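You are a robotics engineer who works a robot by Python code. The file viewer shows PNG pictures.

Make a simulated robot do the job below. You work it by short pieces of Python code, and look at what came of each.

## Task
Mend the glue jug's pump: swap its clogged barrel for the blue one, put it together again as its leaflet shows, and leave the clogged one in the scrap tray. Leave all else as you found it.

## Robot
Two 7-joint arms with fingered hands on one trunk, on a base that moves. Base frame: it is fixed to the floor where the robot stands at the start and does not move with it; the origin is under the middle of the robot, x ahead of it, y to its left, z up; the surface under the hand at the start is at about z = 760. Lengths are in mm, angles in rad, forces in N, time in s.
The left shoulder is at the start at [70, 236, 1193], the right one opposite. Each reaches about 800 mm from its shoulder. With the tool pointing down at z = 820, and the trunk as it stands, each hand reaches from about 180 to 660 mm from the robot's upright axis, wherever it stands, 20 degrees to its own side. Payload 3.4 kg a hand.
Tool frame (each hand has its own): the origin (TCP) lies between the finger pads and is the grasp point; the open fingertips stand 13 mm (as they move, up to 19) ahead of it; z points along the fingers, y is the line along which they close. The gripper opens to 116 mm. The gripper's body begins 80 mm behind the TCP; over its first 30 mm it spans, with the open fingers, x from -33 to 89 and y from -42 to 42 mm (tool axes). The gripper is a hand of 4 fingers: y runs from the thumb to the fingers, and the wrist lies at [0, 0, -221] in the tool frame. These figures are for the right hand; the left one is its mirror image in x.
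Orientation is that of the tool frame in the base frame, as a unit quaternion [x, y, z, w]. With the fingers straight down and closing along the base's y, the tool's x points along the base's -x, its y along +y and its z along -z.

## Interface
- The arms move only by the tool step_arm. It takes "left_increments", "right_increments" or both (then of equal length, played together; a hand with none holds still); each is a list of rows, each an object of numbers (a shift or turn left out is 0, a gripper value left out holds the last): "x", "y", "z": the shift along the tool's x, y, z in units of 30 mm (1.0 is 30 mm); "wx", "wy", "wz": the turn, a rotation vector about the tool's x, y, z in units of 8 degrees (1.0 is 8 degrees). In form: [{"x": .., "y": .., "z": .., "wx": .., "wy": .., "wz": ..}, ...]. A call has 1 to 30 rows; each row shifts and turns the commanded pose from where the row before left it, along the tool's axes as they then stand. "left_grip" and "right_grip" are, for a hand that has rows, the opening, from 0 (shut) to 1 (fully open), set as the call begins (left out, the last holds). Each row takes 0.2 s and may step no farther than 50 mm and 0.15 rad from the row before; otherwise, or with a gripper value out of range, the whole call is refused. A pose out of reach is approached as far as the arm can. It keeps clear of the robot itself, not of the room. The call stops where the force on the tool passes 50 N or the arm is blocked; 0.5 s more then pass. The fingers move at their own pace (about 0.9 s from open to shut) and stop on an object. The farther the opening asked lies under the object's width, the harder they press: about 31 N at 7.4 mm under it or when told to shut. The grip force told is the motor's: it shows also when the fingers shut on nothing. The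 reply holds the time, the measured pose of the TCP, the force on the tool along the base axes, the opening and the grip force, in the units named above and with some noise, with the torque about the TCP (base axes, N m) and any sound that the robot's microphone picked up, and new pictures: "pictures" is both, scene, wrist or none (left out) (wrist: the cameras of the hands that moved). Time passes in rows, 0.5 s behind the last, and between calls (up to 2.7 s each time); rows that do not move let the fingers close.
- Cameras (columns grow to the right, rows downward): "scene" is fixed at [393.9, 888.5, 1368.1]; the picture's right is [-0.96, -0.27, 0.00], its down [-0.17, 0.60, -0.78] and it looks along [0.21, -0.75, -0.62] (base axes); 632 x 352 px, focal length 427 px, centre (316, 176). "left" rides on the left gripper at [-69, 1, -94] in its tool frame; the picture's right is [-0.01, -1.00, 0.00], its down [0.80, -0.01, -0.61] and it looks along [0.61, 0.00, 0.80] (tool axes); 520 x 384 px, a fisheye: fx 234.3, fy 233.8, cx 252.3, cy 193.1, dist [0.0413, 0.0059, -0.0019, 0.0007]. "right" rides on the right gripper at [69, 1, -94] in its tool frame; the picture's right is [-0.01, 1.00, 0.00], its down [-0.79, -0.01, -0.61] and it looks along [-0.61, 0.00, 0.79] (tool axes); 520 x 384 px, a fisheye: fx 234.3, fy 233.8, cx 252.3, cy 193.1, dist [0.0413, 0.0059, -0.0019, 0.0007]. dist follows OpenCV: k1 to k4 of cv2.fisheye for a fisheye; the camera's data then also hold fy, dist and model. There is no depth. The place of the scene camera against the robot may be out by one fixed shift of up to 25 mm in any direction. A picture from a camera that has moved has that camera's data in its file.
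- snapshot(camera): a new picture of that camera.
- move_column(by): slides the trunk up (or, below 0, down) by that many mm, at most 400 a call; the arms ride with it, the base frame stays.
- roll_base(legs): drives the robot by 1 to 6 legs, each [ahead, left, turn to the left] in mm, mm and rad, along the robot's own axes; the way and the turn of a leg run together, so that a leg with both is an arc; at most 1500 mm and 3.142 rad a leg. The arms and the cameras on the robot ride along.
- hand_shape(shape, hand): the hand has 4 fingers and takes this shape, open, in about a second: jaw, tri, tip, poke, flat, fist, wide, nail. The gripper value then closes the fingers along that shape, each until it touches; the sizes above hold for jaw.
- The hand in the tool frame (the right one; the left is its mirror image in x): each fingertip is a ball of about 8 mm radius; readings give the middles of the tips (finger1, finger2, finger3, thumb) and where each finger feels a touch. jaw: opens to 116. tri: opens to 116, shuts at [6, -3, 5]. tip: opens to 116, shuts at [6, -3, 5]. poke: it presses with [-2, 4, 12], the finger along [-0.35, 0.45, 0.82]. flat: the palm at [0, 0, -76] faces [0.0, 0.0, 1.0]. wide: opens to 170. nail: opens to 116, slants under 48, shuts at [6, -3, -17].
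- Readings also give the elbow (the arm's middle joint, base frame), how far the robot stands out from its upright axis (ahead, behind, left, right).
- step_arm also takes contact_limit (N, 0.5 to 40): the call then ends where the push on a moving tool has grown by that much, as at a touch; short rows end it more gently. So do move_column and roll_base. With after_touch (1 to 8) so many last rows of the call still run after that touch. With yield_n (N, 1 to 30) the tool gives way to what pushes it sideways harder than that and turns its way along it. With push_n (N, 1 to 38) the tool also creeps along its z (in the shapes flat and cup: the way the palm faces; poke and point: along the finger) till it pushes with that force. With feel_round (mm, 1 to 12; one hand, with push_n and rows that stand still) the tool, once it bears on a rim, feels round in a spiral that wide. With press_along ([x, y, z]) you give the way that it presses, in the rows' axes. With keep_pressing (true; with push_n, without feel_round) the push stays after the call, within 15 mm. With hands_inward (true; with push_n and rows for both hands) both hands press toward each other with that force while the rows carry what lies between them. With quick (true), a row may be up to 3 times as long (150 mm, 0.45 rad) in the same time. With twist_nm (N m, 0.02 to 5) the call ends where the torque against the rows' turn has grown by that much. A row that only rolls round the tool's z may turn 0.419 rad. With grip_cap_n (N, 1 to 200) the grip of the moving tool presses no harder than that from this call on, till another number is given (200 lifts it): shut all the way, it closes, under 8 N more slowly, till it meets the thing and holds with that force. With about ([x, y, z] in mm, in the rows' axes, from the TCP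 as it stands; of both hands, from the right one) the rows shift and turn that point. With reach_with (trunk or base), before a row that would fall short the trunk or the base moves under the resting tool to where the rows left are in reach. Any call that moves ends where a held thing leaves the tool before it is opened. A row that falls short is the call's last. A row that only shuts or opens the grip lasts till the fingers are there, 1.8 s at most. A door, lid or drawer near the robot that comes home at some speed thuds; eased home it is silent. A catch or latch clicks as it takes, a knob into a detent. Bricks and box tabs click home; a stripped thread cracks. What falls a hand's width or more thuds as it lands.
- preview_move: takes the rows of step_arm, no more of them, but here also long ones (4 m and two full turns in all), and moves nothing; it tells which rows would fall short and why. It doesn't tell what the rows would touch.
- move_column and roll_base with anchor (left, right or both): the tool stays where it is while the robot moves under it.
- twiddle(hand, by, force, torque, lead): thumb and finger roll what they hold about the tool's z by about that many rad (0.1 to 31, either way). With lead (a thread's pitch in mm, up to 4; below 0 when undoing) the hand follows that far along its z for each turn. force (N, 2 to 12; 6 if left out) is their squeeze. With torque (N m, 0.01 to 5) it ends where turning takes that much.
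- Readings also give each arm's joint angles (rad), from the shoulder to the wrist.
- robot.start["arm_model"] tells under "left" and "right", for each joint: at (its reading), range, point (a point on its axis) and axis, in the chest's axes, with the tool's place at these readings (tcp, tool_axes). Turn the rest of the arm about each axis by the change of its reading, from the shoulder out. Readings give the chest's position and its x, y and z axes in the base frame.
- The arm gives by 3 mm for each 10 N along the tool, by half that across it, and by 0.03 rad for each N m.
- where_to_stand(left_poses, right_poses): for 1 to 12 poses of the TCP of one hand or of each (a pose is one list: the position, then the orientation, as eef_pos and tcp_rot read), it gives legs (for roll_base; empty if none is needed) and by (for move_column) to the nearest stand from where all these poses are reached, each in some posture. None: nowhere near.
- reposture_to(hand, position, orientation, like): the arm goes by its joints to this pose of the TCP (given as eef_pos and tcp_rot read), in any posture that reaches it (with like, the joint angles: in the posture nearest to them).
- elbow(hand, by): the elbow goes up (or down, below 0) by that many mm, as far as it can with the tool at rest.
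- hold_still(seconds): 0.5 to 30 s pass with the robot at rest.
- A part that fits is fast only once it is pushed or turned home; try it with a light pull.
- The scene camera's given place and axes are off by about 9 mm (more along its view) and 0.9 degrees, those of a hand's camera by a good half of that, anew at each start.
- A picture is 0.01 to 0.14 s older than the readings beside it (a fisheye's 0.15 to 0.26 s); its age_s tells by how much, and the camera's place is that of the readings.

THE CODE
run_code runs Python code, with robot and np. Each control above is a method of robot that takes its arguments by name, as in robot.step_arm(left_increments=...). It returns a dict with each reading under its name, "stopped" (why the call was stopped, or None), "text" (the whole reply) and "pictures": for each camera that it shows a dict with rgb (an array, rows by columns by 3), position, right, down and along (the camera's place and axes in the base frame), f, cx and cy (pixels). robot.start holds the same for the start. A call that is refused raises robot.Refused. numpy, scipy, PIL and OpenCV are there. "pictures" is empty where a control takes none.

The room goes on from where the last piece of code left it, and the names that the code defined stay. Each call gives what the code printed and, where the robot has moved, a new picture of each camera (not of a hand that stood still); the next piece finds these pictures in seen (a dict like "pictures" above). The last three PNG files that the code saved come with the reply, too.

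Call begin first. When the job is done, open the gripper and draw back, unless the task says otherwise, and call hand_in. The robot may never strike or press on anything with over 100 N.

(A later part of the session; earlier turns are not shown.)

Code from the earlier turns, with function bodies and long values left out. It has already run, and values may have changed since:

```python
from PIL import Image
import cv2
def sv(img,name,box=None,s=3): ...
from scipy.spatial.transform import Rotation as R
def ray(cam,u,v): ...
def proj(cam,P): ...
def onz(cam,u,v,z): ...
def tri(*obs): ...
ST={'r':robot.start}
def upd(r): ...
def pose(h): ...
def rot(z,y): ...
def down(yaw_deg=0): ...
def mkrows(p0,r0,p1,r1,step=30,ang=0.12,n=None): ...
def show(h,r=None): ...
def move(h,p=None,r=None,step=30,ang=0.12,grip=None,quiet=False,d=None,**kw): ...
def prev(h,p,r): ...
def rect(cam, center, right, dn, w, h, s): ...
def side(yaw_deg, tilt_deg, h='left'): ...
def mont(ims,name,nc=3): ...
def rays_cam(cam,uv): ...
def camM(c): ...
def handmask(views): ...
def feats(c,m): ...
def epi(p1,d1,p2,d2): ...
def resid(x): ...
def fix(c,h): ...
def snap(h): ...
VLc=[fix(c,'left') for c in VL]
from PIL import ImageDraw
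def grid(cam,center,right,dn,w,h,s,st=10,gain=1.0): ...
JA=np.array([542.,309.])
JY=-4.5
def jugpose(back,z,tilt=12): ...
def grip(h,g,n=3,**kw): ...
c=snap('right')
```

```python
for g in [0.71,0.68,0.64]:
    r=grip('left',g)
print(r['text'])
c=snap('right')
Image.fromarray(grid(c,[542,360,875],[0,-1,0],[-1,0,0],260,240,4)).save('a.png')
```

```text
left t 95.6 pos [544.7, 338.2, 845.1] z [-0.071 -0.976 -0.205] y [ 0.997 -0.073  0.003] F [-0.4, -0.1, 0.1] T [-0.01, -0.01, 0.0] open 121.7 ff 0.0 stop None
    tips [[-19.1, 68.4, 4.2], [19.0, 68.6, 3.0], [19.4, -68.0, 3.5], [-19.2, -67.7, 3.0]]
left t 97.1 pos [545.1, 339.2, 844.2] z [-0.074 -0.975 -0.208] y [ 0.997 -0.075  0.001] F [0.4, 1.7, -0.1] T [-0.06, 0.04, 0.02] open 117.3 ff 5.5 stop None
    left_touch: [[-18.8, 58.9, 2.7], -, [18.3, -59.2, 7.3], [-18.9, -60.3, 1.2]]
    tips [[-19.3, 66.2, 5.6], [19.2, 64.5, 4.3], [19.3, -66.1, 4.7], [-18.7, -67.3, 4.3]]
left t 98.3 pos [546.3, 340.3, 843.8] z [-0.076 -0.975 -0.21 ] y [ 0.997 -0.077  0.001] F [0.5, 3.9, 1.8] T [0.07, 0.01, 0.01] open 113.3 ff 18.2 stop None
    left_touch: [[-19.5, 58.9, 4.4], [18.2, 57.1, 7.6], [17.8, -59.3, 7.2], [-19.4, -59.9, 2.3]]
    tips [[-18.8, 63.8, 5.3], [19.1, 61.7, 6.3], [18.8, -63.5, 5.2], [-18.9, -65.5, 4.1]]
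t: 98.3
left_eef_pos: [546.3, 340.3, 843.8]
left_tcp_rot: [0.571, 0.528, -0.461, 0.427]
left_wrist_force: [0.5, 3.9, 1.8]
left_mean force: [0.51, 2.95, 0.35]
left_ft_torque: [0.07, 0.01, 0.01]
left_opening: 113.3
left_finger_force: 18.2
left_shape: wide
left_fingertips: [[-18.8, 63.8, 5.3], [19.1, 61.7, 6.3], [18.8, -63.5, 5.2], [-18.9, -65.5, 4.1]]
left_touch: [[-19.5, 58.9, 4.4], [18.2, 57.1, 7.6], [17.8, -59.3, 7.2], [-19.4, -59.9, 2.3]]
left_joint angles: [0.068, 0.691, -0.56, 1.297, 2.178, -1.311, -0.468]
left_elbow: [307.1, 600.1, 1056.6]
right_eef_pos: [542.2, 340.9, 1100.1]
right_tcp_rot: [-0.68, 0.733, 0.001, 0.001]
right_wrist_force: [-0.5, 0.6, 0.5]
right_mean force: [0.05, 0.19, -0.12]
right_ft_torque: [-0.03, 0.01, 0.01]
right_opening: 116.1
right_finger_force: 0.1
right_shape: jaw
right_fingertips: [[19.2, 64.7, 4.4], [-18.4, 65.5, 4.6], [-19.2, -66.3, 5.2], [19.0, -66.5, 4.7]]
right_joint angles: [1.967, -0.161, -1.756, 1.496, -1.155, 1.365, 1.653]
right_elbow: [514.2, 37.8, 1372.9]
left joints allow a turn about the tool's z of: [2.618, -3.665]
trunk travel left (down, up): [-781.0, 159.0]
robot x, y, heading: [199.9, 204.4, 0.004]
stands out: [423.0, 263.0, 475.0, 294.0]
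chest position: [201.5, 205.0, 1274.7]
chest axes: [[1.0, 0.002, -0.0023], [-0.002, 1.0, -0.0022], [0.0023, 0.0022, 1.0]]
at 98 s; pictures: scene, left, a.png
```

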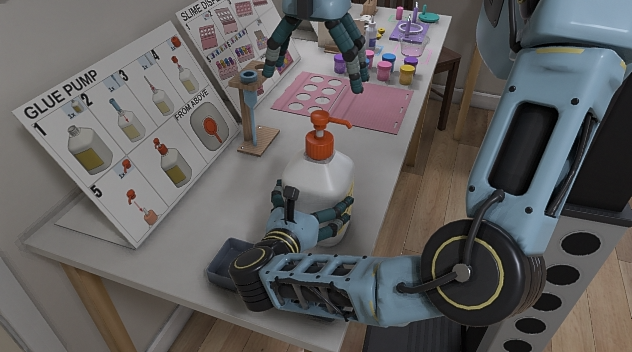

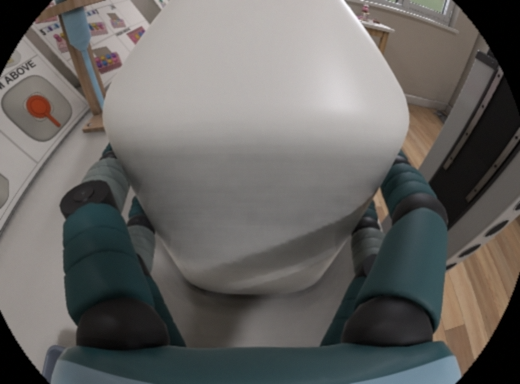

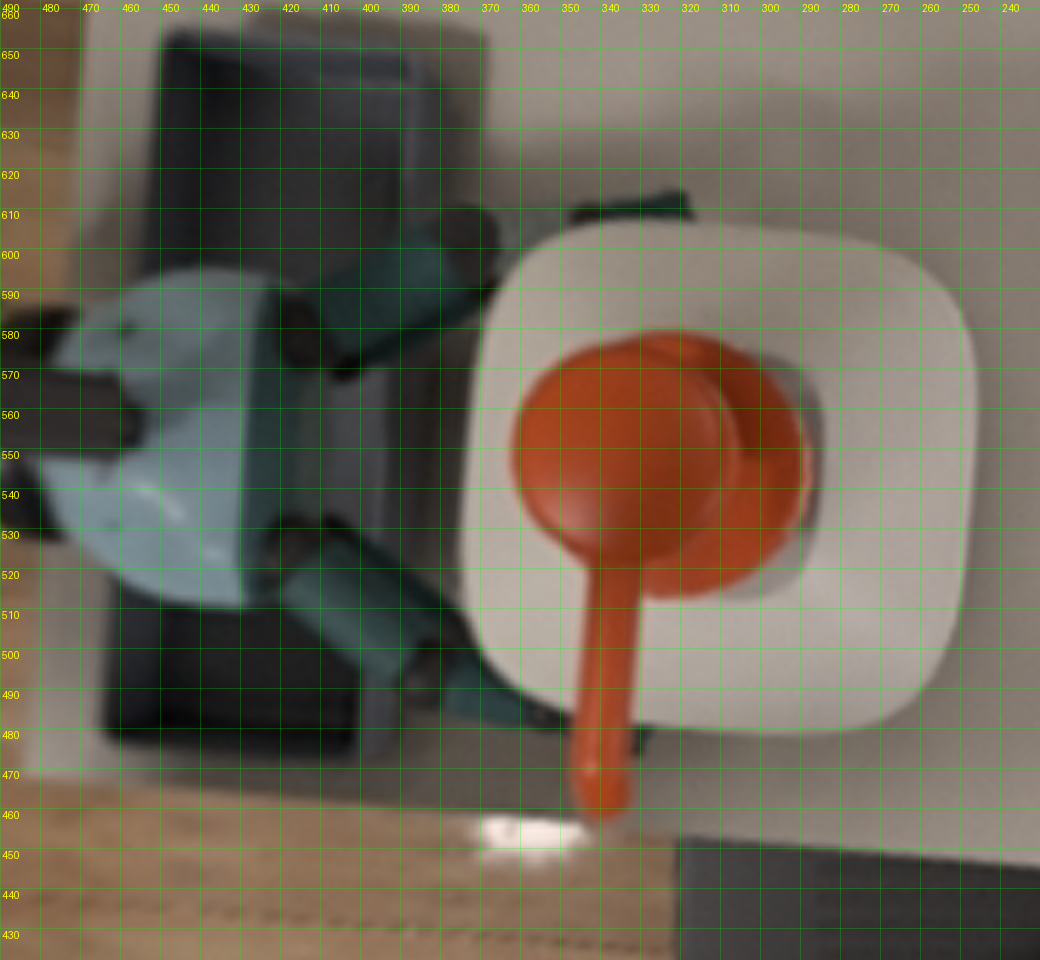

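```python
def settle(h,n=2):
    return upd(robot.step_arm(**{h+'_increments':[{}]*n}))
def movep(h,p,r,tol=0.6,grip=None,**kw):
    res=move(h,p,r,quiet=True,grip=grip,**kw)
    if res['stopped']:return res
    for i in range(3):
        settle(h,1);p0,r0=pose(h)
        if np.linalg.norm(p0-p)<tol and (r0.inv()*r).magnitude()<0.005:break
        res=move(h,p,r,quiet=True,**kw)
        if res['stopped']:return res
    show(h);return ST['r']
def toolview(c,h,z,w=90,s=8,st=10):
    p,r=pose(h);M=r.as_matrix()
    im=Image.fromarray(rect(c,p+M[:,2]*z,M[:,1],-M[:,0] if h=='right' else M[:,0],w,w,s));d=ImageDraw.Draw(im,'RGBA')
    for k in np.arange(-40,41,st):
        u=(k+w/2)*s;a=140 if k==0 else 50
        d.line([(u,0),(u,w*s)],fill=(0,255,0,a));d.line([(0,u),(w*s,u)],fill=(0,255,0,a))
    return np.array(im)
def circ(img,cam,center,rad,col=(0,255,255),s=1,off=(0,0),ax=None):
    t=np.linspace(0,2*np.pi,60);M=np.eye(3) if ax is None else ax
    uv=proj(cam,np.array(center)+rad*(np.cos(t)[:,None]*M[:,0]+np.sin(t)[:,None]*M[:,1]))
    uv=(uv-off+0.5)*s-0.5
    cv2.polylines(img,[np.round(uv*16).astype(np.int32)],True,col,1,cv2.LINE_AA,4)
def crop(cam,P,half=70,s=6):
    u,v=proj(cam,P);u0=int(np.clip(u-half,0,cam['rgb'].shape[1]-2*half));v0=int(np.clip(v-half,0,cam['rgb'].shape[0]-2*half))
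    return cv2.resize(cam['rgb'][v0:v0+2*half,u0:u0+2*half],None,fx=s,fy=s,interpolation=cv2.INTER_CUBIC),dict(s=s,off=np.array([u0,v0]))
movep('right',[542,309,1045],down(86),grip=0.33)
c=snap('right');a=toolview(c,'right',1045-1012)
movep('right',[542,309,1010],down(86),contact_limit=4,step=8)
c=snap('right');mont([a,toolview(c,'right',-2)],'a.png',2)
```

```text
right t 102.7 pos [540.9, 308.1, 1044.8] z [ 0.004  0.001 -1.   ] y [-0.997  0.073 -0.004] F [-0.2, -0.7, -0.4] T [-0.03, 0.01, -0.04] open 37.9 ff 0.1 stop None
    left_touch: [[-18.6, 59.4, 3.9], [18.1, 56.6, 7.6], [17.9, -59.0, 7.2], [-18.9, -60.7, 2.5]]
right t 107.5 pos [541.2, 308.2, 1010.2] z [ 0.     0.003 -1.   ] y [-0.998  0.066  0.   ] F [1.1, 0.5, -0.2] T [-0.03, 0.05, 0.05] open 37.9 ff 0.0 stop None
    left_touch: [[-18.8, 59.3, 4.1], [17.8, 57.3, 7.8], [17.3, -59.2, 6.5], [-19.5, -60.4, 3.2]]
at 108 s; pictures: scene, right, a.png
```

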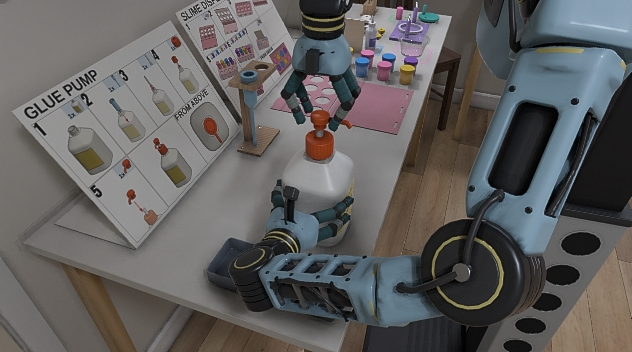

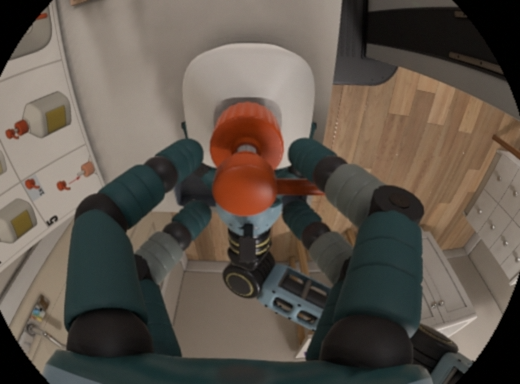

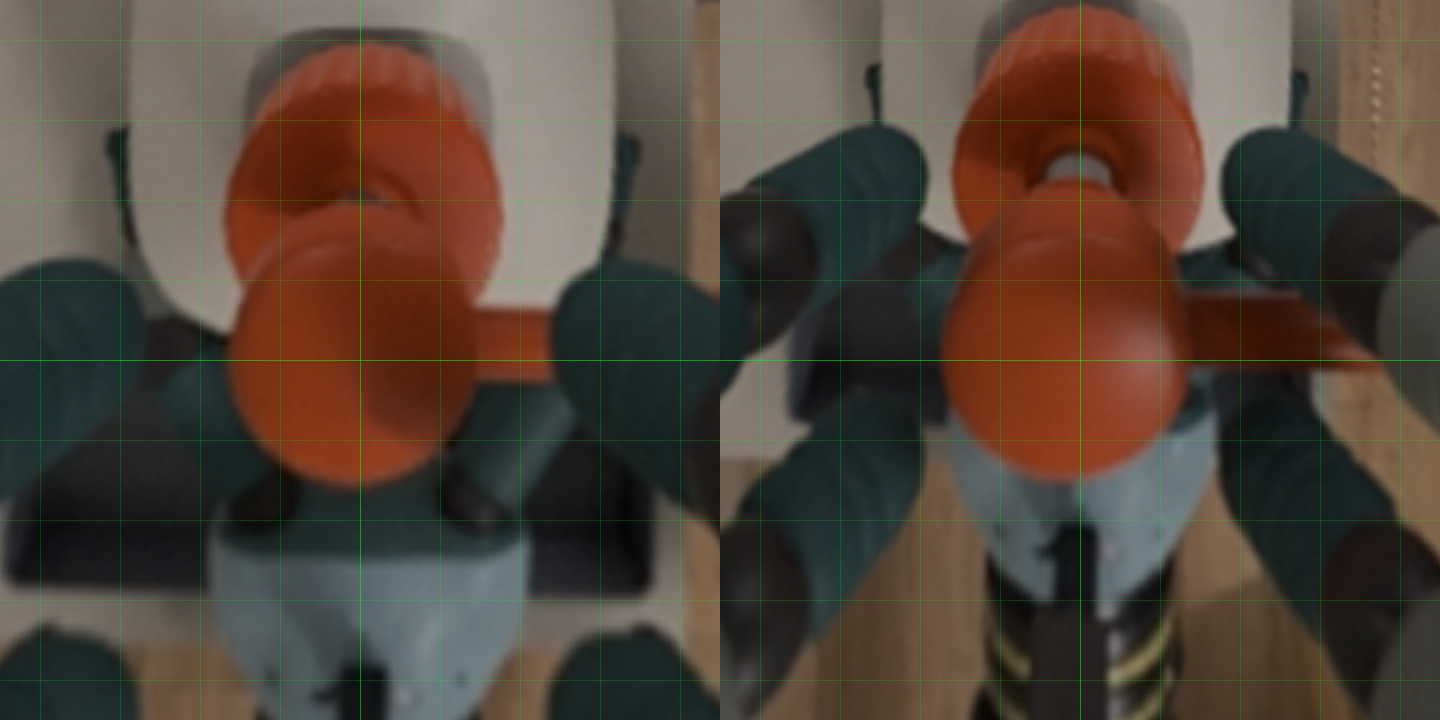

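```python
move('right',d=[0.8,0,0],quiet=True)
r=grip('right',0.0,n=8,grip_cap_n=12)
print(r['text'])
```

```text
right t 110.6 pos [542.5, 308.6, 1010.3] z [ 0.     0.003 -1.   ] y [-0.998  0.066  0.   ] F [0.2, -0.2, 0.0] T [0.0, 0.03, 0.01] open 4.5 ff 7.9 stop None
    left_touch: [[-17.7, 59.1, 3.6], [17.8, 56.5, 7.7], [18.4, -58.2, 6.9], [-19.0, -59.5, 3.3]]
    right_touch: [[13.6, 8.9, 3.8], [-14.6, 7.0, 4.0], [-13.4, -6.0, 2.4], [15.1, -4.4, 3.4]]
    tips [[18.3, 11.7, 4.5], [-19.2, 9.1, 4.5], [-18.7, -9.3, 3.1], [20.2, -7.2, 3.9]]
t: 110.6
left_eef_pos: [546.2, 340.4, 843.8]
left_tcp_rot: [0.569, 0.53, -0.459, 0.429]
left_wrist_force: [1.1, 3.2, 1.2]
left_mean force: [0.81, 3.69, 0.77]
left_ft_torque: [0.09, 0.0, 0.04]
left_opening: 113.2
left_finger_force: 18.9
left_shape: wide
left_fingertips: [[-18.8, 63.8, 5.3], [19.1, 61.7, 6.3], [18.7, -63.8, 5.1], [-19.8, -65.1, 4.1]]
left_touch: [[-17.7, 59.1, 3.6], [17.8, 56.5, 7.7], [18.4, -58.2, 6.9], [-19.0, -59.5, 3.3]]
left_joint angles: [0.068, 0.691, -0.56, 1.297, 2.178, -1.312, -0.469]
left_elbow: [307.1, 600.1, 1056.6]
right_eef_pos: [542.5, 308.6, 1010.3]
right_tcp_rot: [-0.683, 0.73, 0.001, 0.001]
right_wrist_force: [0.2, -0.2, 0.0]
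right_mean force: [0.01, -0.05, 0.05]
right_ft_torque: [0.0, 0.03, 0.01]
right_opening: 4.5
right_finger_force: 7.9
right_shape: jaw
right_fingertips: [[18.3, 11.7, 4.5], [-19.2, 9.1, 4.5], [-18.7, -9.3, 3.1], [20.2, -7.2, 3.9]]
right_touch: [[13.6, 8.9, 3.8], [-14.6, 7.0, 4.0], [-13.4, -6.0, 2.4], [15.1, -4.4, 3.4]]
right_joint angles: [1.848, -0.099, -1.923, 1.634, -1.3, 1.182, 1.698]
right_elbow: [530.2, 19.5, 1337.8]
right joints allow a turn about the tool's z of: [1.396, -4.712]
trunk travel left (down, up): [-781.0, 159.0]
robot x, y, heading: [199.9, 204.4, 0.004]
stands out: [420.0, 263.0, 475.0, 291.0]
chest position: [201.5, 205.0, 1274.7]
chest axes: [[1.0, 0.002, -0.0023], [-0.002, 1.0, -0.0021], [0.0023, 0.0021, 1.0]]
at 111 s; pictures: scene, right
```

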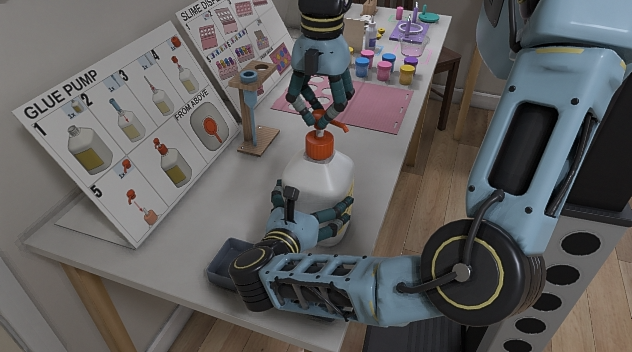

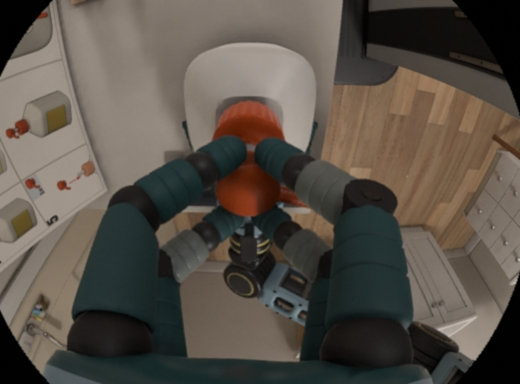

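```python
def brief(h,r=None):
    r=r or ST['r']
    snd=[l for l in r['text'].split('\n') if any(w in l.lower() for w in ['sound','heard','microph','short','click'])]
    print(r['t'],r[h+'_eef_pos'],'F',r.get(h+'_mean force',r[h+'_wrist_force']),'T',r[h+'_ft_torque'],'op',r[h+'_opening'],r[h+'_finger_force'],r['stopped'] or '',*snd)
def stepz(h,dz,**kw):
    r=upd(robot.step_arm(**{h+'_increments':[{'z':dz/30},{},{}]},**kw));brief(h);return r
for i in range(8):
    r=stepz('right',-2.5)
    if abs(r['right_wrist_force'][2])>15:break
print(r.get('right_touch'))
c=snap('scene');sv(c['rgb'],'a.png',(260,50,380,190),7)
```

```text
111.3 [541.4, 308.9, 1013.0] F [0.03, 0.36, 0.5] T [-0.01, 0.01, 0.01] op 4.5 8.2 
112.0 [542.6, 308.8, 1015.1] F [-0.14, -0.02, -0.24] T [0.01, 0.01, -0.01] op 4.5 8.2 
112.7 [542.1, 310.2, 1017.6] F [-0.15, 0.31, 0.12] T [-0.01, -0.01, 0.01] op 4.5 8.6 
113.7 [543.5, 309.2, 1020.0] F [-0.44, 0.05, -0.33] T [-0.03, 0.03, -0.08] op 4.5 8.6 
114.3 [542.4, 307.8, 1021.4] F [-0.09, -0.12, 0.21] T [-0.01, -0.03, 0.03] op 4.5 8.6 
115.2 [543.5, 308.1, 1024.8] F [0.09, -0.14, -0.64] T [0.03, 0.04, 0.0] op 4.5 8.9 
115.9 [541.9, 309.2, 1027.0] F [-0.03, -0.24, -0.29] T [-0.01, -0.04, 0.02] op 4.5 8.6 
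116.6 [541.6, 309.3, 1030.6] F [-0.12, 0.58, -0.09] T [-0.02, 0.0, -0.02] op 4.5 8.1 
[[14.3, 8.9, 3.5], [-14.4, 7.4, 4.0], [-13.9, -5.9, 3.4], [15.3, -3.7, 3.8]]
at 117 s; pictures: scene, right, a.png
```

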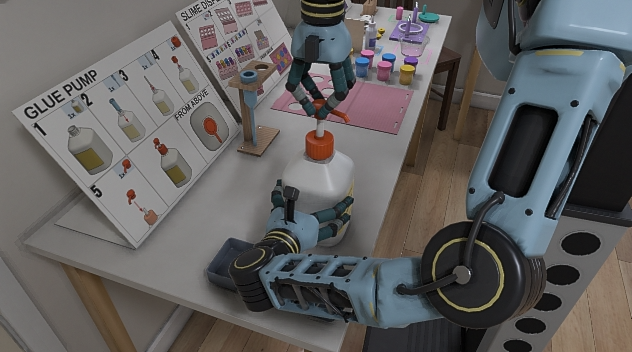

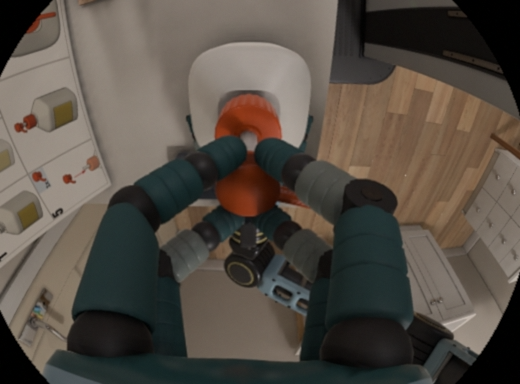

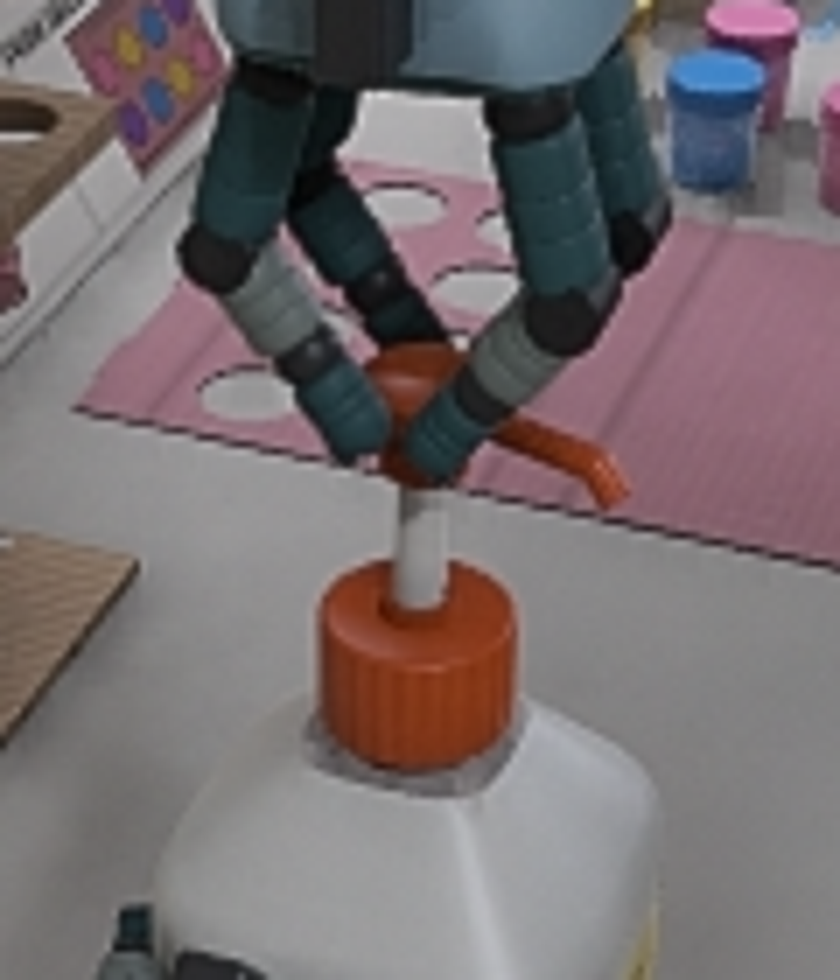

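```python
for i in range(6):
    r=stepz('right',-2.5)
    if abs(r['right_wrist_force'][2])>12:break
print(r.get('right_touch'))
c=snap('scene');sv(c['rgb'],'a.png',(260,40,380,180),7)
```

```text
117.4 [542.7, 309.0, 1031.8] F [0.0, -0.22, -0.5] T [-0.02, -0.05, -0.01] op 4.5 7.8 
118.3 [542.9, 308.7, 1035.4] F [-0.19, -0.06, -0.07] T [0.04, -0.04, 0.01] op 4.5 8.1 
118.9 [543.2, 308.2, 1037.7] F [-0.02, 0.14, -0.13] T [0.02, 0.01, -0.02] op 4.4 8.3 
119.7 [542.1, 309.3, 1039.3] F [0.4, -0.26, -0.04] T [0.0, 0.01, -0.01] op 4.4 8.7 
120.4 [543.4, 308.5, 1042.2] F [0.13, -0.19, -0.4] T [-0.02, -0.01, -0.01] op 4.4 8.4 
121.2 [541.7, 309.1, 1046.7] F [0.27, -0.1, -0.13] T [-0.03, 0.0, -0.02] op 4.4 8.0 
[[14.4, 8.5, 3.9], [-14.5, 7.0, 4.6], [-13.9, -5.6, 3.0], [14.5, -3.6, 3.6]]
at 121 s; pictures: scene, right, a.png
```

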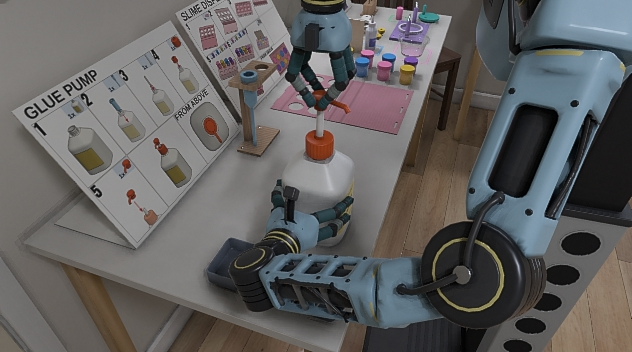

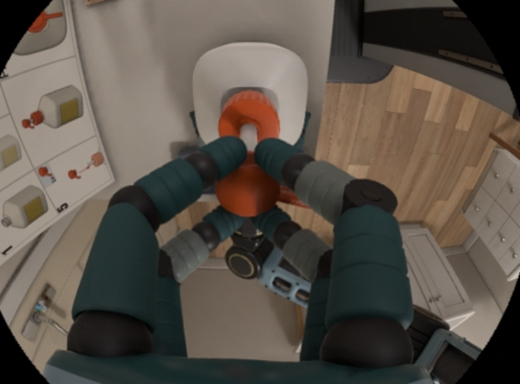

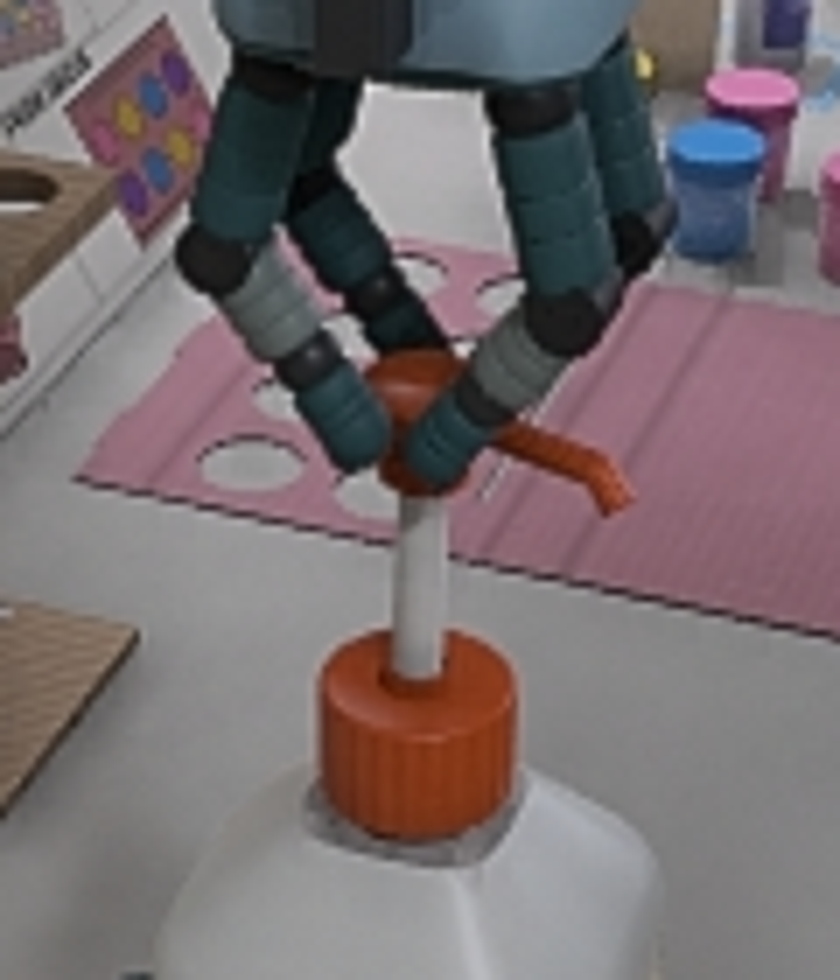

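```python
for i in range(14):
    r=stepz('right',-2.5)
    if abs(r['right_mean force'][2])>4:break
print(r.get('right_touch'))
c=snap('scene');sv(c['rgb'],'a.png',(260,30,380,170),7)
```

```text
121.9 [542.3, 309.1, 1047.0] F [-0.34, -0.02, 0.0] T [-0.01, 0.0, -0.02] op 4.4 8.3 
122.6 [543.1, 310.0, 1050.6] F [0.1, 0.02, -0.31] T [-0.02, 0.0, 0.01] op 4.4 8.4 
123.3 [544.5, 309.3, 1051.8] F [-0.18, 0.09, -0.27] T [-0.02, -0.01, 0.03] op 4.4 8.5 
124.0 [543.1, 309.0, 1054.0] F [-0.18, 0.01, -0.27] T [-0.02, 0.01, 0.0] op 4.4 8.5 
124.9 [543.6, 309.2, 1055.0] F [0.37, 0.58, -5.32] T [0.01, 0.03, -0.01] op 3.9 12.1 
[[14.4, 7.8, 3.9], [-14.1, 6.6, 4.2], [-14.5, -5.9, 2.5], [15.1, -3.6, 4.1]]
at 125 s; pictures: scene, right, a.png
```

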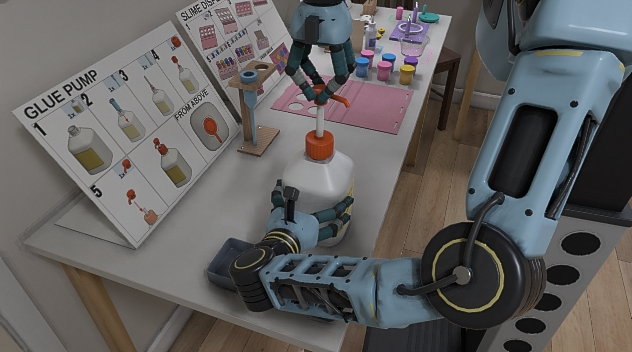

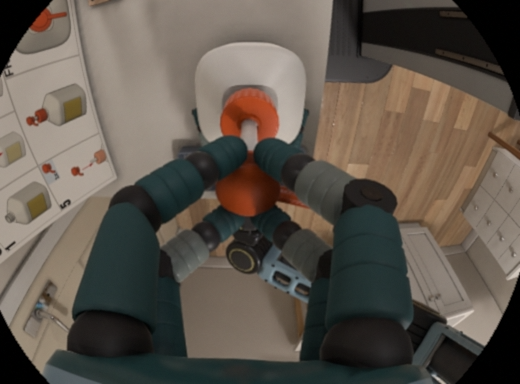

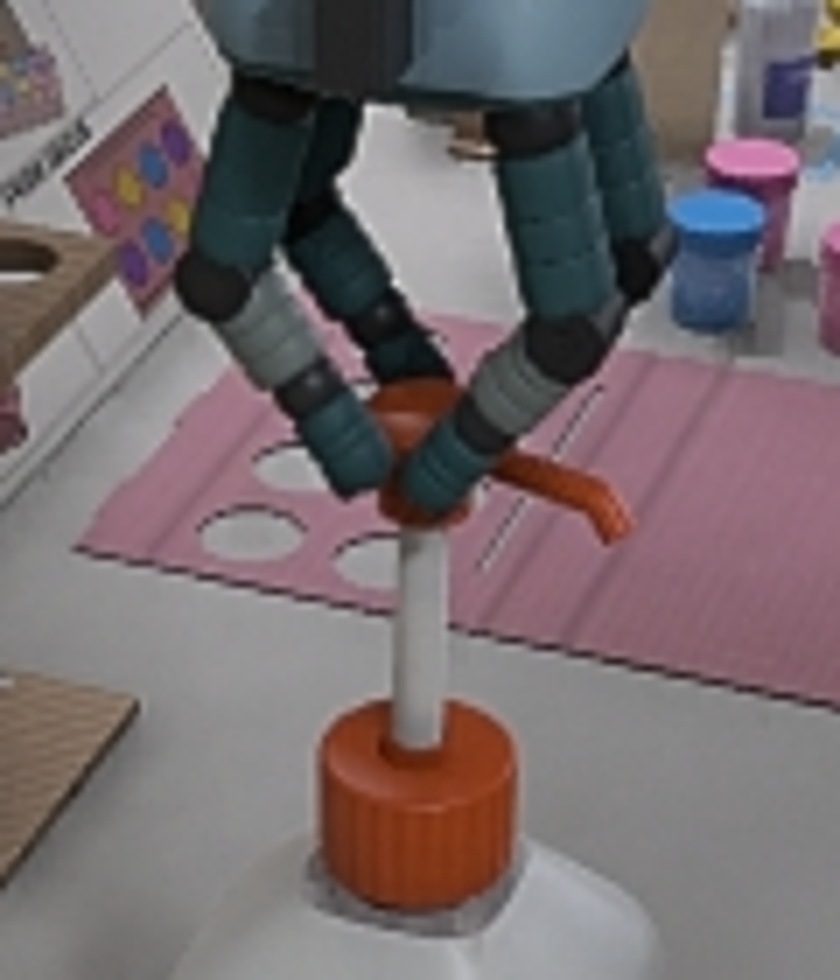

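```python
for i in range(12):
    r=stepz('right',-1.5,grip_cap_n=25)
    print('      ',r.get('right_touch'),r['left_mean force'])
    if abs(r['right_mean force'][2])>22 or abs(r['right_mean force'][2])<1.5:break
c=snap('scene');sv(c['rgb'],'a.png',(260,30,380,170),7)
```

```text
125.6 [542.7, 308.5, 1056.5] F [0.2, 1.06, -7.94] T [0.0, -0.02, 0.0] op 4.0 25.3 
       [[14.6, 6.7, 3.0], [-14.6, 6.4, 2.7], [-15.3, -5.3, 1.8], [16.1, -3.4, 3.3]] [0.13, 3.56, 1.2]
126.3 [543.1, 308.4, 1058.6] F [0.68, 0.07, -7.84] T [-0.01, 0.0, -0.01] op 4.0 25.5 
       [[14.6, 6.8, 3.0], [-13.8, 6.2, 2.6], [-15.6, -4.1, 1.9], [16.1, -2.2, 3.6]] [-0.33, 3.77, 0.71]
127.3 [542.6, 308.1, 1061.7] F [0.16, -0.08, -2.26] T [0.0, 0.0, -0.02] op 4.1 17.5 
       [[14.6, 7.8, 2.7], [-14.6, 5.7, 2.5], [-14.0, -5.3, 1.6], [15.8, -3.6, 3.1]] [0.87, 3.62, 0.4]
128.1 [541.9, 308.6, 1063.5] F [-0.28, -0.15, -0.04] T [-0.02, -0.03, 0.01] op 3.8 17.7  heard: pop
       [[14.8, 8.6, 3.6], [-13.8, 6.2, 4.0], [-15.2, -5.2, 3.5], [16.6, -2.5, 2.5]] [0.6, 3.33, 0.68]
at 128 s; pictures: scene, right, a.png
```

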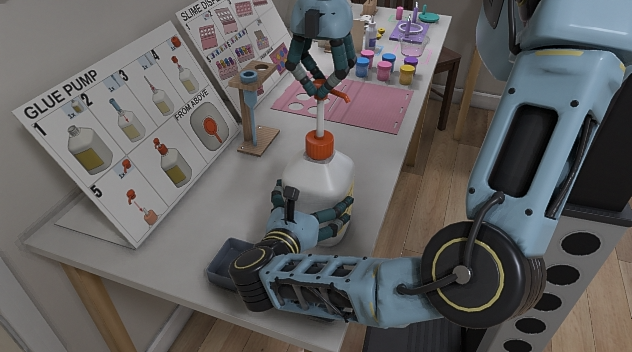

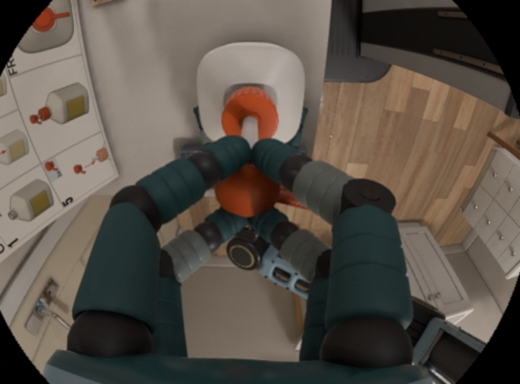

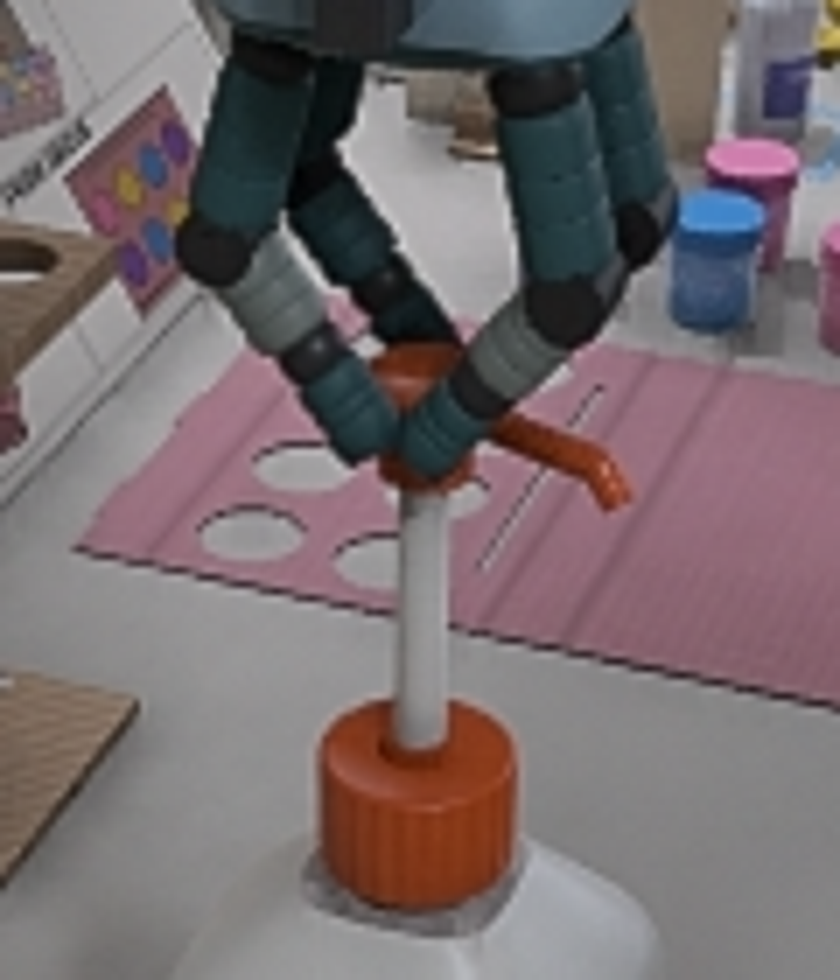

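```python
for i in range(6):
    r=stepz('right',-2.5,grip_cap_n=14)
print(r.get('right_touch'))
c=snap('scene');sv(c['rgb'],'a.png',(260,30,380,170),7)
```

```text
129.2 [542.7, 307.3, 1066.4] F [0.1, 0.14, 0.14] T [0.01, 0.02, -0.04] op 3.9 10.0 
129.9 [541.3, 308.2, 1069.2] F [0.37, -0.11, 0.46] T [0.02, 0.01, 0.01] op 3.9 9.4 
130.8 [542.7, 307.7, 1071.0] F [0.08, -0.11, 0.23] T [0.0, 0.0, -0.02] op 3.9 9.5 
131.5 [542.2, 307.0, 1073.4] F [-0.36, 0.65, 0.34] T [0.02, 0.01, 0.01] op 3.9 9.8 
132.2 [542.6, 308.1, 1075.6] F [0.13, -0.08, -0.46] T [-0.02, 0.01, 0.0] op 3.9 10.0 
132.9 [542.7, 307.2, 1077.1] F [0.09, -0.51, -0.07] T [0.03, 0.01, -0.02] op 3.9 9.7 
[[13.9, 8.3, 2.5], [-14.5, 6.5, 2.3], [-13.9, -4.7, 3.3], [15.8, -2.6, 4.0]]
at 133 s; pictures: scene, right, a.png
```

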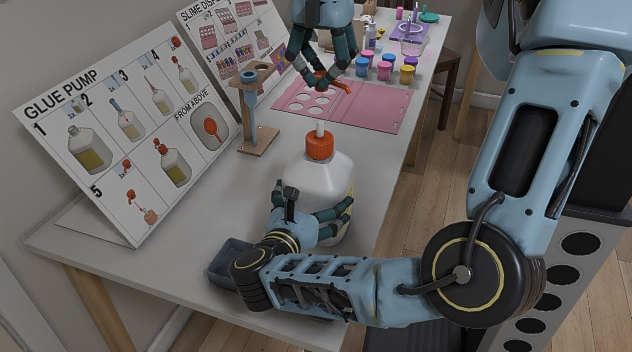

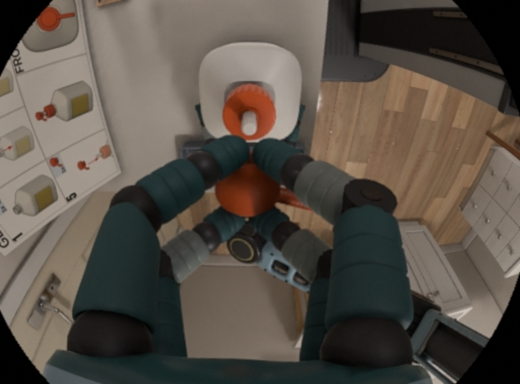

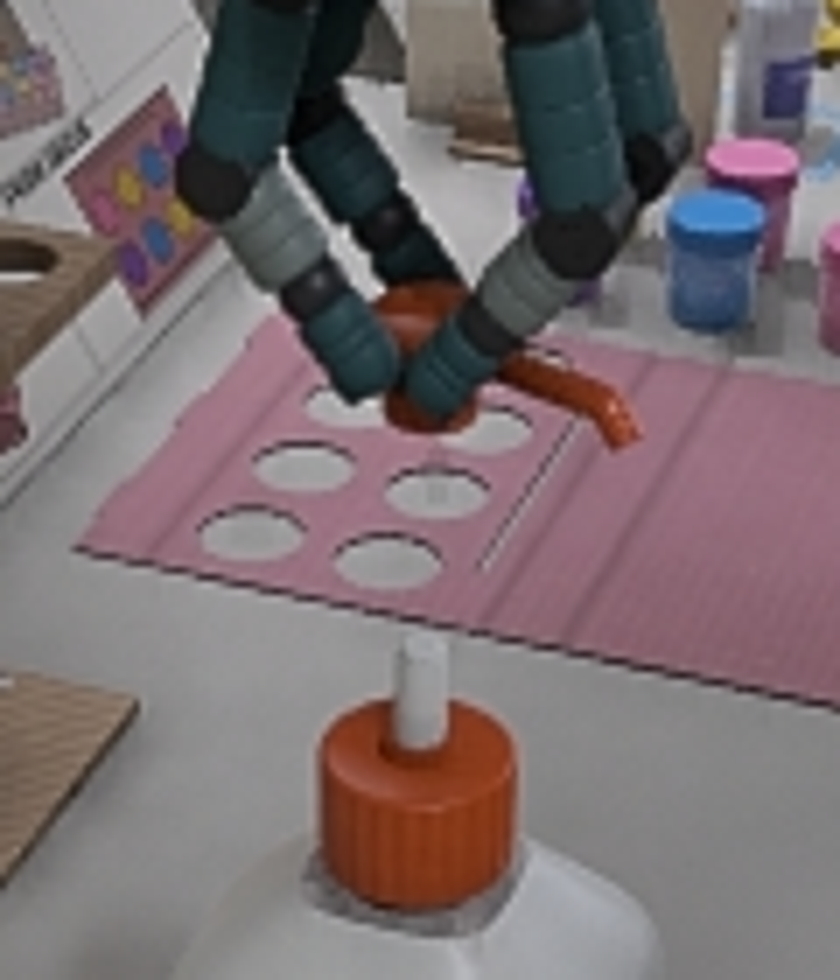

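```python
_show=show
def show(h,r=None):
    r=r or ST['r']
    q=R.from_quat(r[h+'_tcp_rot']).as_matrix()
    print(h,'t',r['t'],'pos',r[h+'_eef_pos'],'z',q[:,2],'y',q[:,1],'F',r[h+'_wrist_force'],'T',r[h+'_ft_torque'],'open',r[h+'_opening'],'ff',r[h+'_finger_force'],'stop',r['stopped'])
    for l in r['text'].split('\n'):
        if any(w in l.lower() for w in ['sound','heard','short',h+'_touch','microph']): print('   ',l)
move('right',[560,120,1070],down(86),step=20)
move('right',[560,30,900],down(86),step=20)
movep('right',[560,30,805],down(86),step=15)
print(ST['r']['right_joint angles'],ST['r']['right_elbow'])
c=snap('scene');sv(c['rgb'],'a.png',(290,50,410,190),7)
```

```text
right t 135.5 pos [558.8, 120.8, 1072.7] z [-0.009 -0.003 -1.   ] y [-0.997  0.075  0.008] F [0.8, -0.2, 0.8] T [-0.06, 0.01, 0.01] open 4.5 ff 9.6 stop None
    right_touch: [[15.0, 7.8, 3.7], [-13.2, 5.8, 3.0], [-12.8, -4.6, 3.8], [15.8, -3.6, 4.3]]
right t 138.9 pos [561.9, 29.3, 899.2] z [ 0.007 -0.002 -1.   ] y [-0.997  0.073 -0.007] F [0.0, -0.5, -0.5] T [-0.02, 0.02, 0.02] open 3.3 ff 9.5 stop None
    right_touch: [[13.8, 8.0, 2.5], [-13.5, 6.0, 3.0], [-14.7, -4.3, 3.0], [15.6, -2.7, 3.7]]
right t 144.4 pos [560.7, 29.1, 802.7] z [ 0.  0. -1.] y [-0.998  0.066  0.   ] F [-0.5, 0.0, -0.4] T [-0.04, 0.0, -0.02] open 3.9 ff 9.8 stop None
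    right_touch: [[14.3, 8.0, 2.3], [-13.7, 6.3, 3.1], [-14.1, -5.3, 3.3], [16.6, -2.5, 4.7]]
[1.388, 0.723, -2.196, 1.885, -2.009, 0.927, 1.424] [478.4, -195.2, 1216.9]
at 144 s; pictures: scene, right, a.png
```

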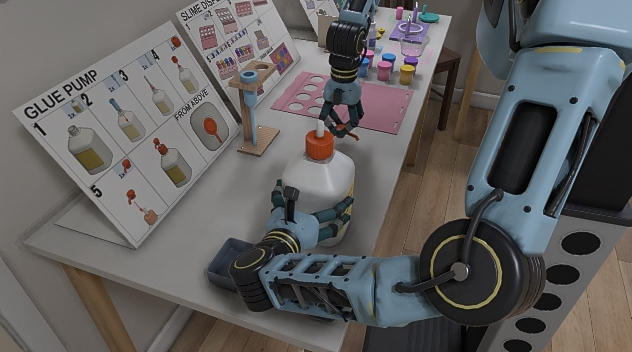

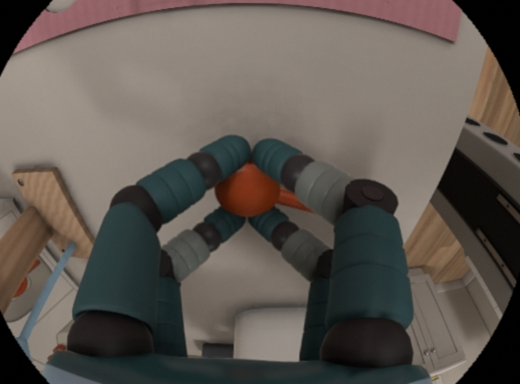

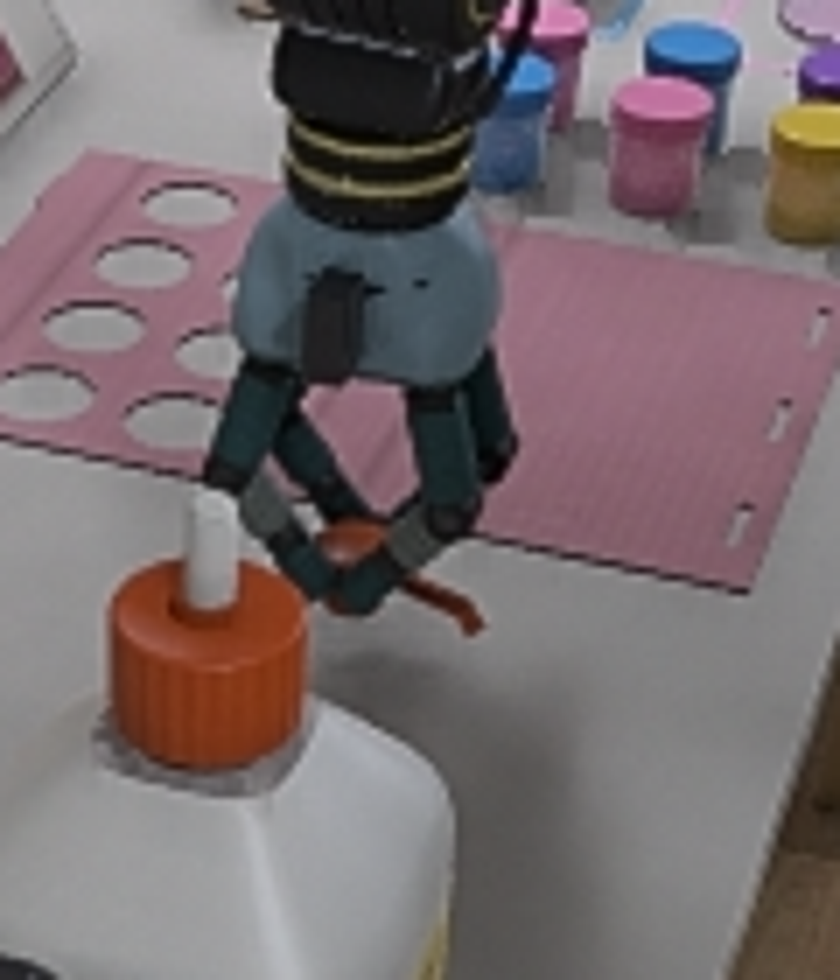

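```python
def touch(h,d,lim=2.5,step=2.0,**kw):
    p0,r0=pose(h)
    rows=mkrows(p0,r0,p0+np.array(d,float),r0,step)[:30]
    r=upd(robot.step_arm(**{h+'_increments':rows},contact_limit=lim,**kw));show(h);return r
r=touch('right',[0,0,-30],2.0,1.5)
r=settle('right',3);brief('right')
```

```text
right t 148.0 pos [560.6, 28.7, 782.9] z [ 0.     0.003 -1.   ] y [-0.998  0.066  0.   ] F [-0.1, 1.1, 1.2] T [0.01, 0.02, 0.01] open 4.0 ff 11.5 stop stopped in row 16 (right hand): the force on the tool changed by as much as was asked; the commanded pose now lies on the row's line, as far along as the tool got
    right_touch: [[13.5, 7.5, 2.6], [-14.4, 5.7, 3.0], [-14.4, -4.7, 3.1], [15.8, -3.1, 2.1]]
148.7 [560.6, 29.0, 782.9] F [-0.14, -0.15, 0.86] T [0.0, -0.03, 0.01] op 4.7 9.9
at 149 s; pictures: scene, right
```

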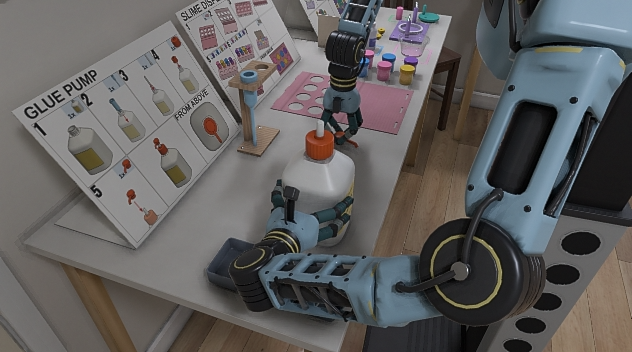

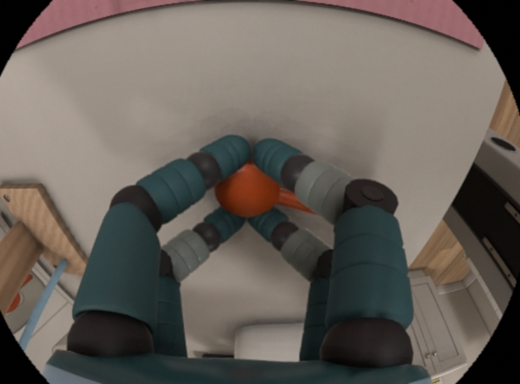

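```python
grip('right',0.12,n=3);grip('right',0.2,n=3)
c0=snap('right')
move('right',d=[0,0,50],step=10)
c=snap('right');HEADV=c
mont([c0['rgb'],c['rgb']],'a.png',2)
Image.fromarray(grid(c,[550,30,785],[0,-1,0],[-1,0,0],120,120,6)).save('b.png')
```

```text
right t 150.1 pos [560.5, 29.1, 782.5] z [ 0.     0.003 -1.   ] y [-0.998  0.066  0.   ] F [0.2, -0.1, -0.3] T [-0.01, 0.0, 0.02] open 13.7 ff 0.1 stop None
    tips [[18.7, 14.3, 4.5], [-18.7, 15.2, 5.4], [-19.0, -14.9, 4.4], [18.4, -14.7, 5.1]]
right t 151.3 pos [560.6, 29.1, 782.6] z [ 0.     0.003 -1.   ] y [-0.998  0.066  0.   ] F [0.6, 0.3, -0.5] T [-0.01, 0.01, 0.0] open 22.4 ff 0.1 stop None
    tips [[19.2, 20.4, 5.5], [-18.9, 19.1, 4.8], [-19.1, -20.0, 4.9], [19.1, -20.5, 5.7]]
right t 152.8 pos [560.6, 28.6, 831.3] z [ 0.001  0.001 -1.   ] y [-0.998  0.066 -0.001] F [-0.4, 0.0, 0.7] T [-0.02, 0.02, -0.01] open 22.4 ff 0.1 stop None
at 153 s; pictures: scene, right, a.png, b.png
```

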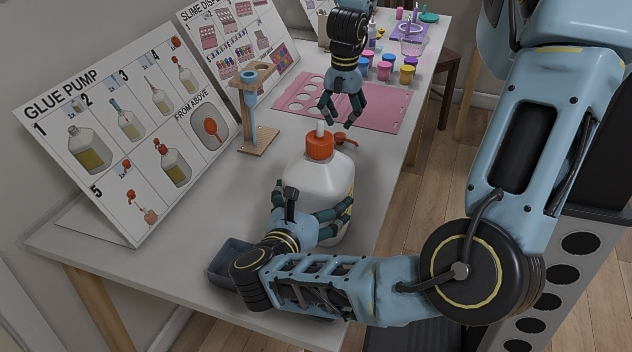

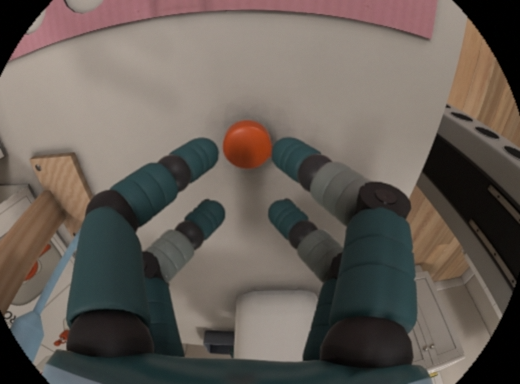

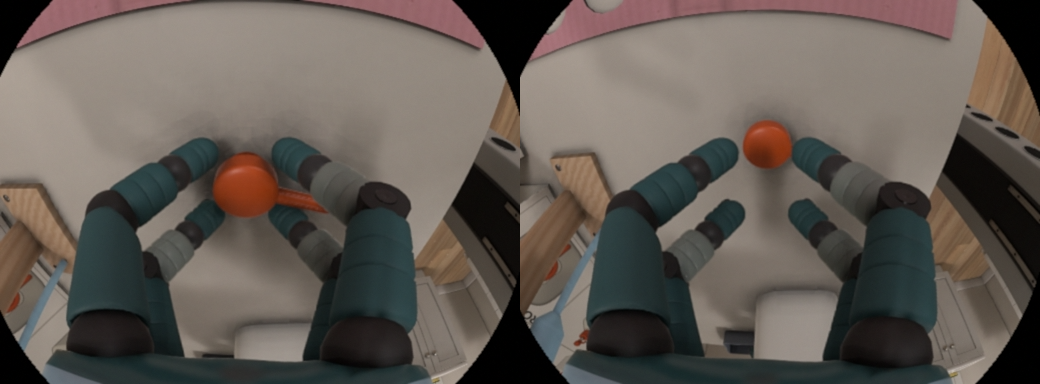

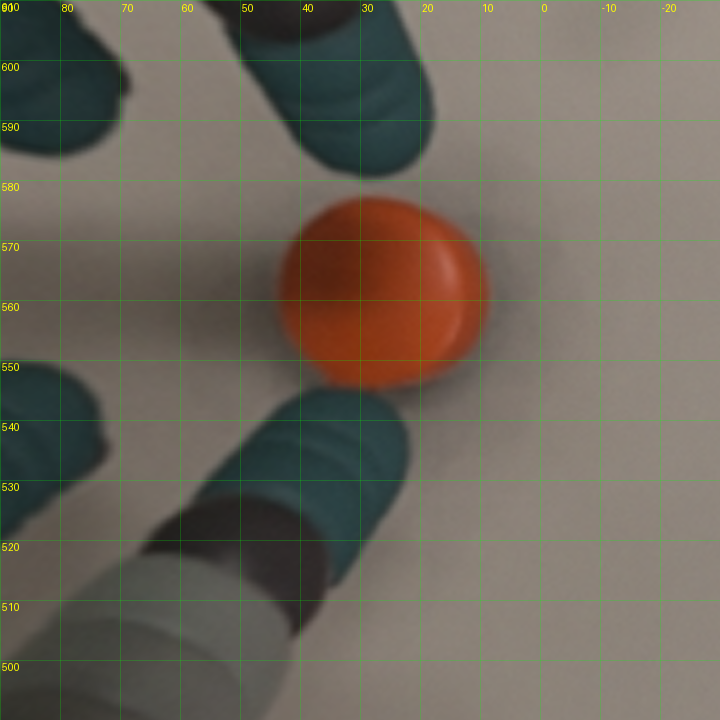

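```python
move('right',[560,60,1050],down(60),step=30)
move('right',[542,309,1050],down(15),step=30,grip=0.55)
grip('left',0.6)
c=snap('right');a=grid(c,[542,309,968],[0,-1,0],[-1,0,0],80,80,8)
move('right',[542,309,990],down(15),step=15)
move('right',[542,309,958],down(15),contact_limit=4,step=8)
print(ST['r']['right_joint angles'])
c=snap('right');mont([a,grid(c,[542,309,968],[0,-1,0],[-1,0,0],80,80,8)],'a.png',2)
```

```text
right t 155.0 pos [560.4, 61.0, 1050.9] z [ 0.001 -0.002 -1.   ] y [-0.865  0.501 -0.002] F [0.4, 0.1, -0.3] T [-0.01, -0.02, 0.0] open 22.5 ff 0.1 stop None
right t 157.4 pos [540.7, 310.2, 1049.2] z [ 0.002 -0.002 -1.   ] y [-0.258  0.966 -0.002] F [0.3, 0.3, 0.7] T [-0.01, 0.0, 0.01] open 63.4 ff 0.0 stop None
left t 158.2 pos [544.7, 341.3, 844.8] z [-0.073 -0.975 -0.21 ] y [ 0.997 -0.076  0.003] F [-1.9, 3.3, 0.4] T [0.09, -0.05, -0.06] open 112.2 ff 30.4 stop None
    left_touch: [[-19.5, 58.4, 4.7], [18.5, 56.7, 8.1], [18.4, -57.9, 7.1], [-18.7, -58.4, 3.9]]
    tips [[-19.0, 63.4, 4.2], [19.1, 61.7, 6.3], [18.8, -61.3, 5.6], [-19.1, -63.8, 4.2]]
right t 159.6 pos [542.0, 307.5, 990.5] z [ 0.    -0.002 -1.   ] y [-0.258  0.966 -0.002] F [0.7, -0.3, 0.4] T [0.0, 0.0, -0.01] open 63.4 ff 0.1 stop None
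right t 161.4 pos [544.2, 310.4, 956.9] z [ 0.    -0.002 -1.   ] y [-0.258  0.966 -0.002] F [-0.2, -0.4, 0.5] T [-0.03, 0.01, 0.0] open 63.4 ff 0.1 stop None
[1.613, -0.094, -1.89, 1.574, -1.529, 1.25, 2.969]
at 161 s; pictures: scene, right, a.png
```

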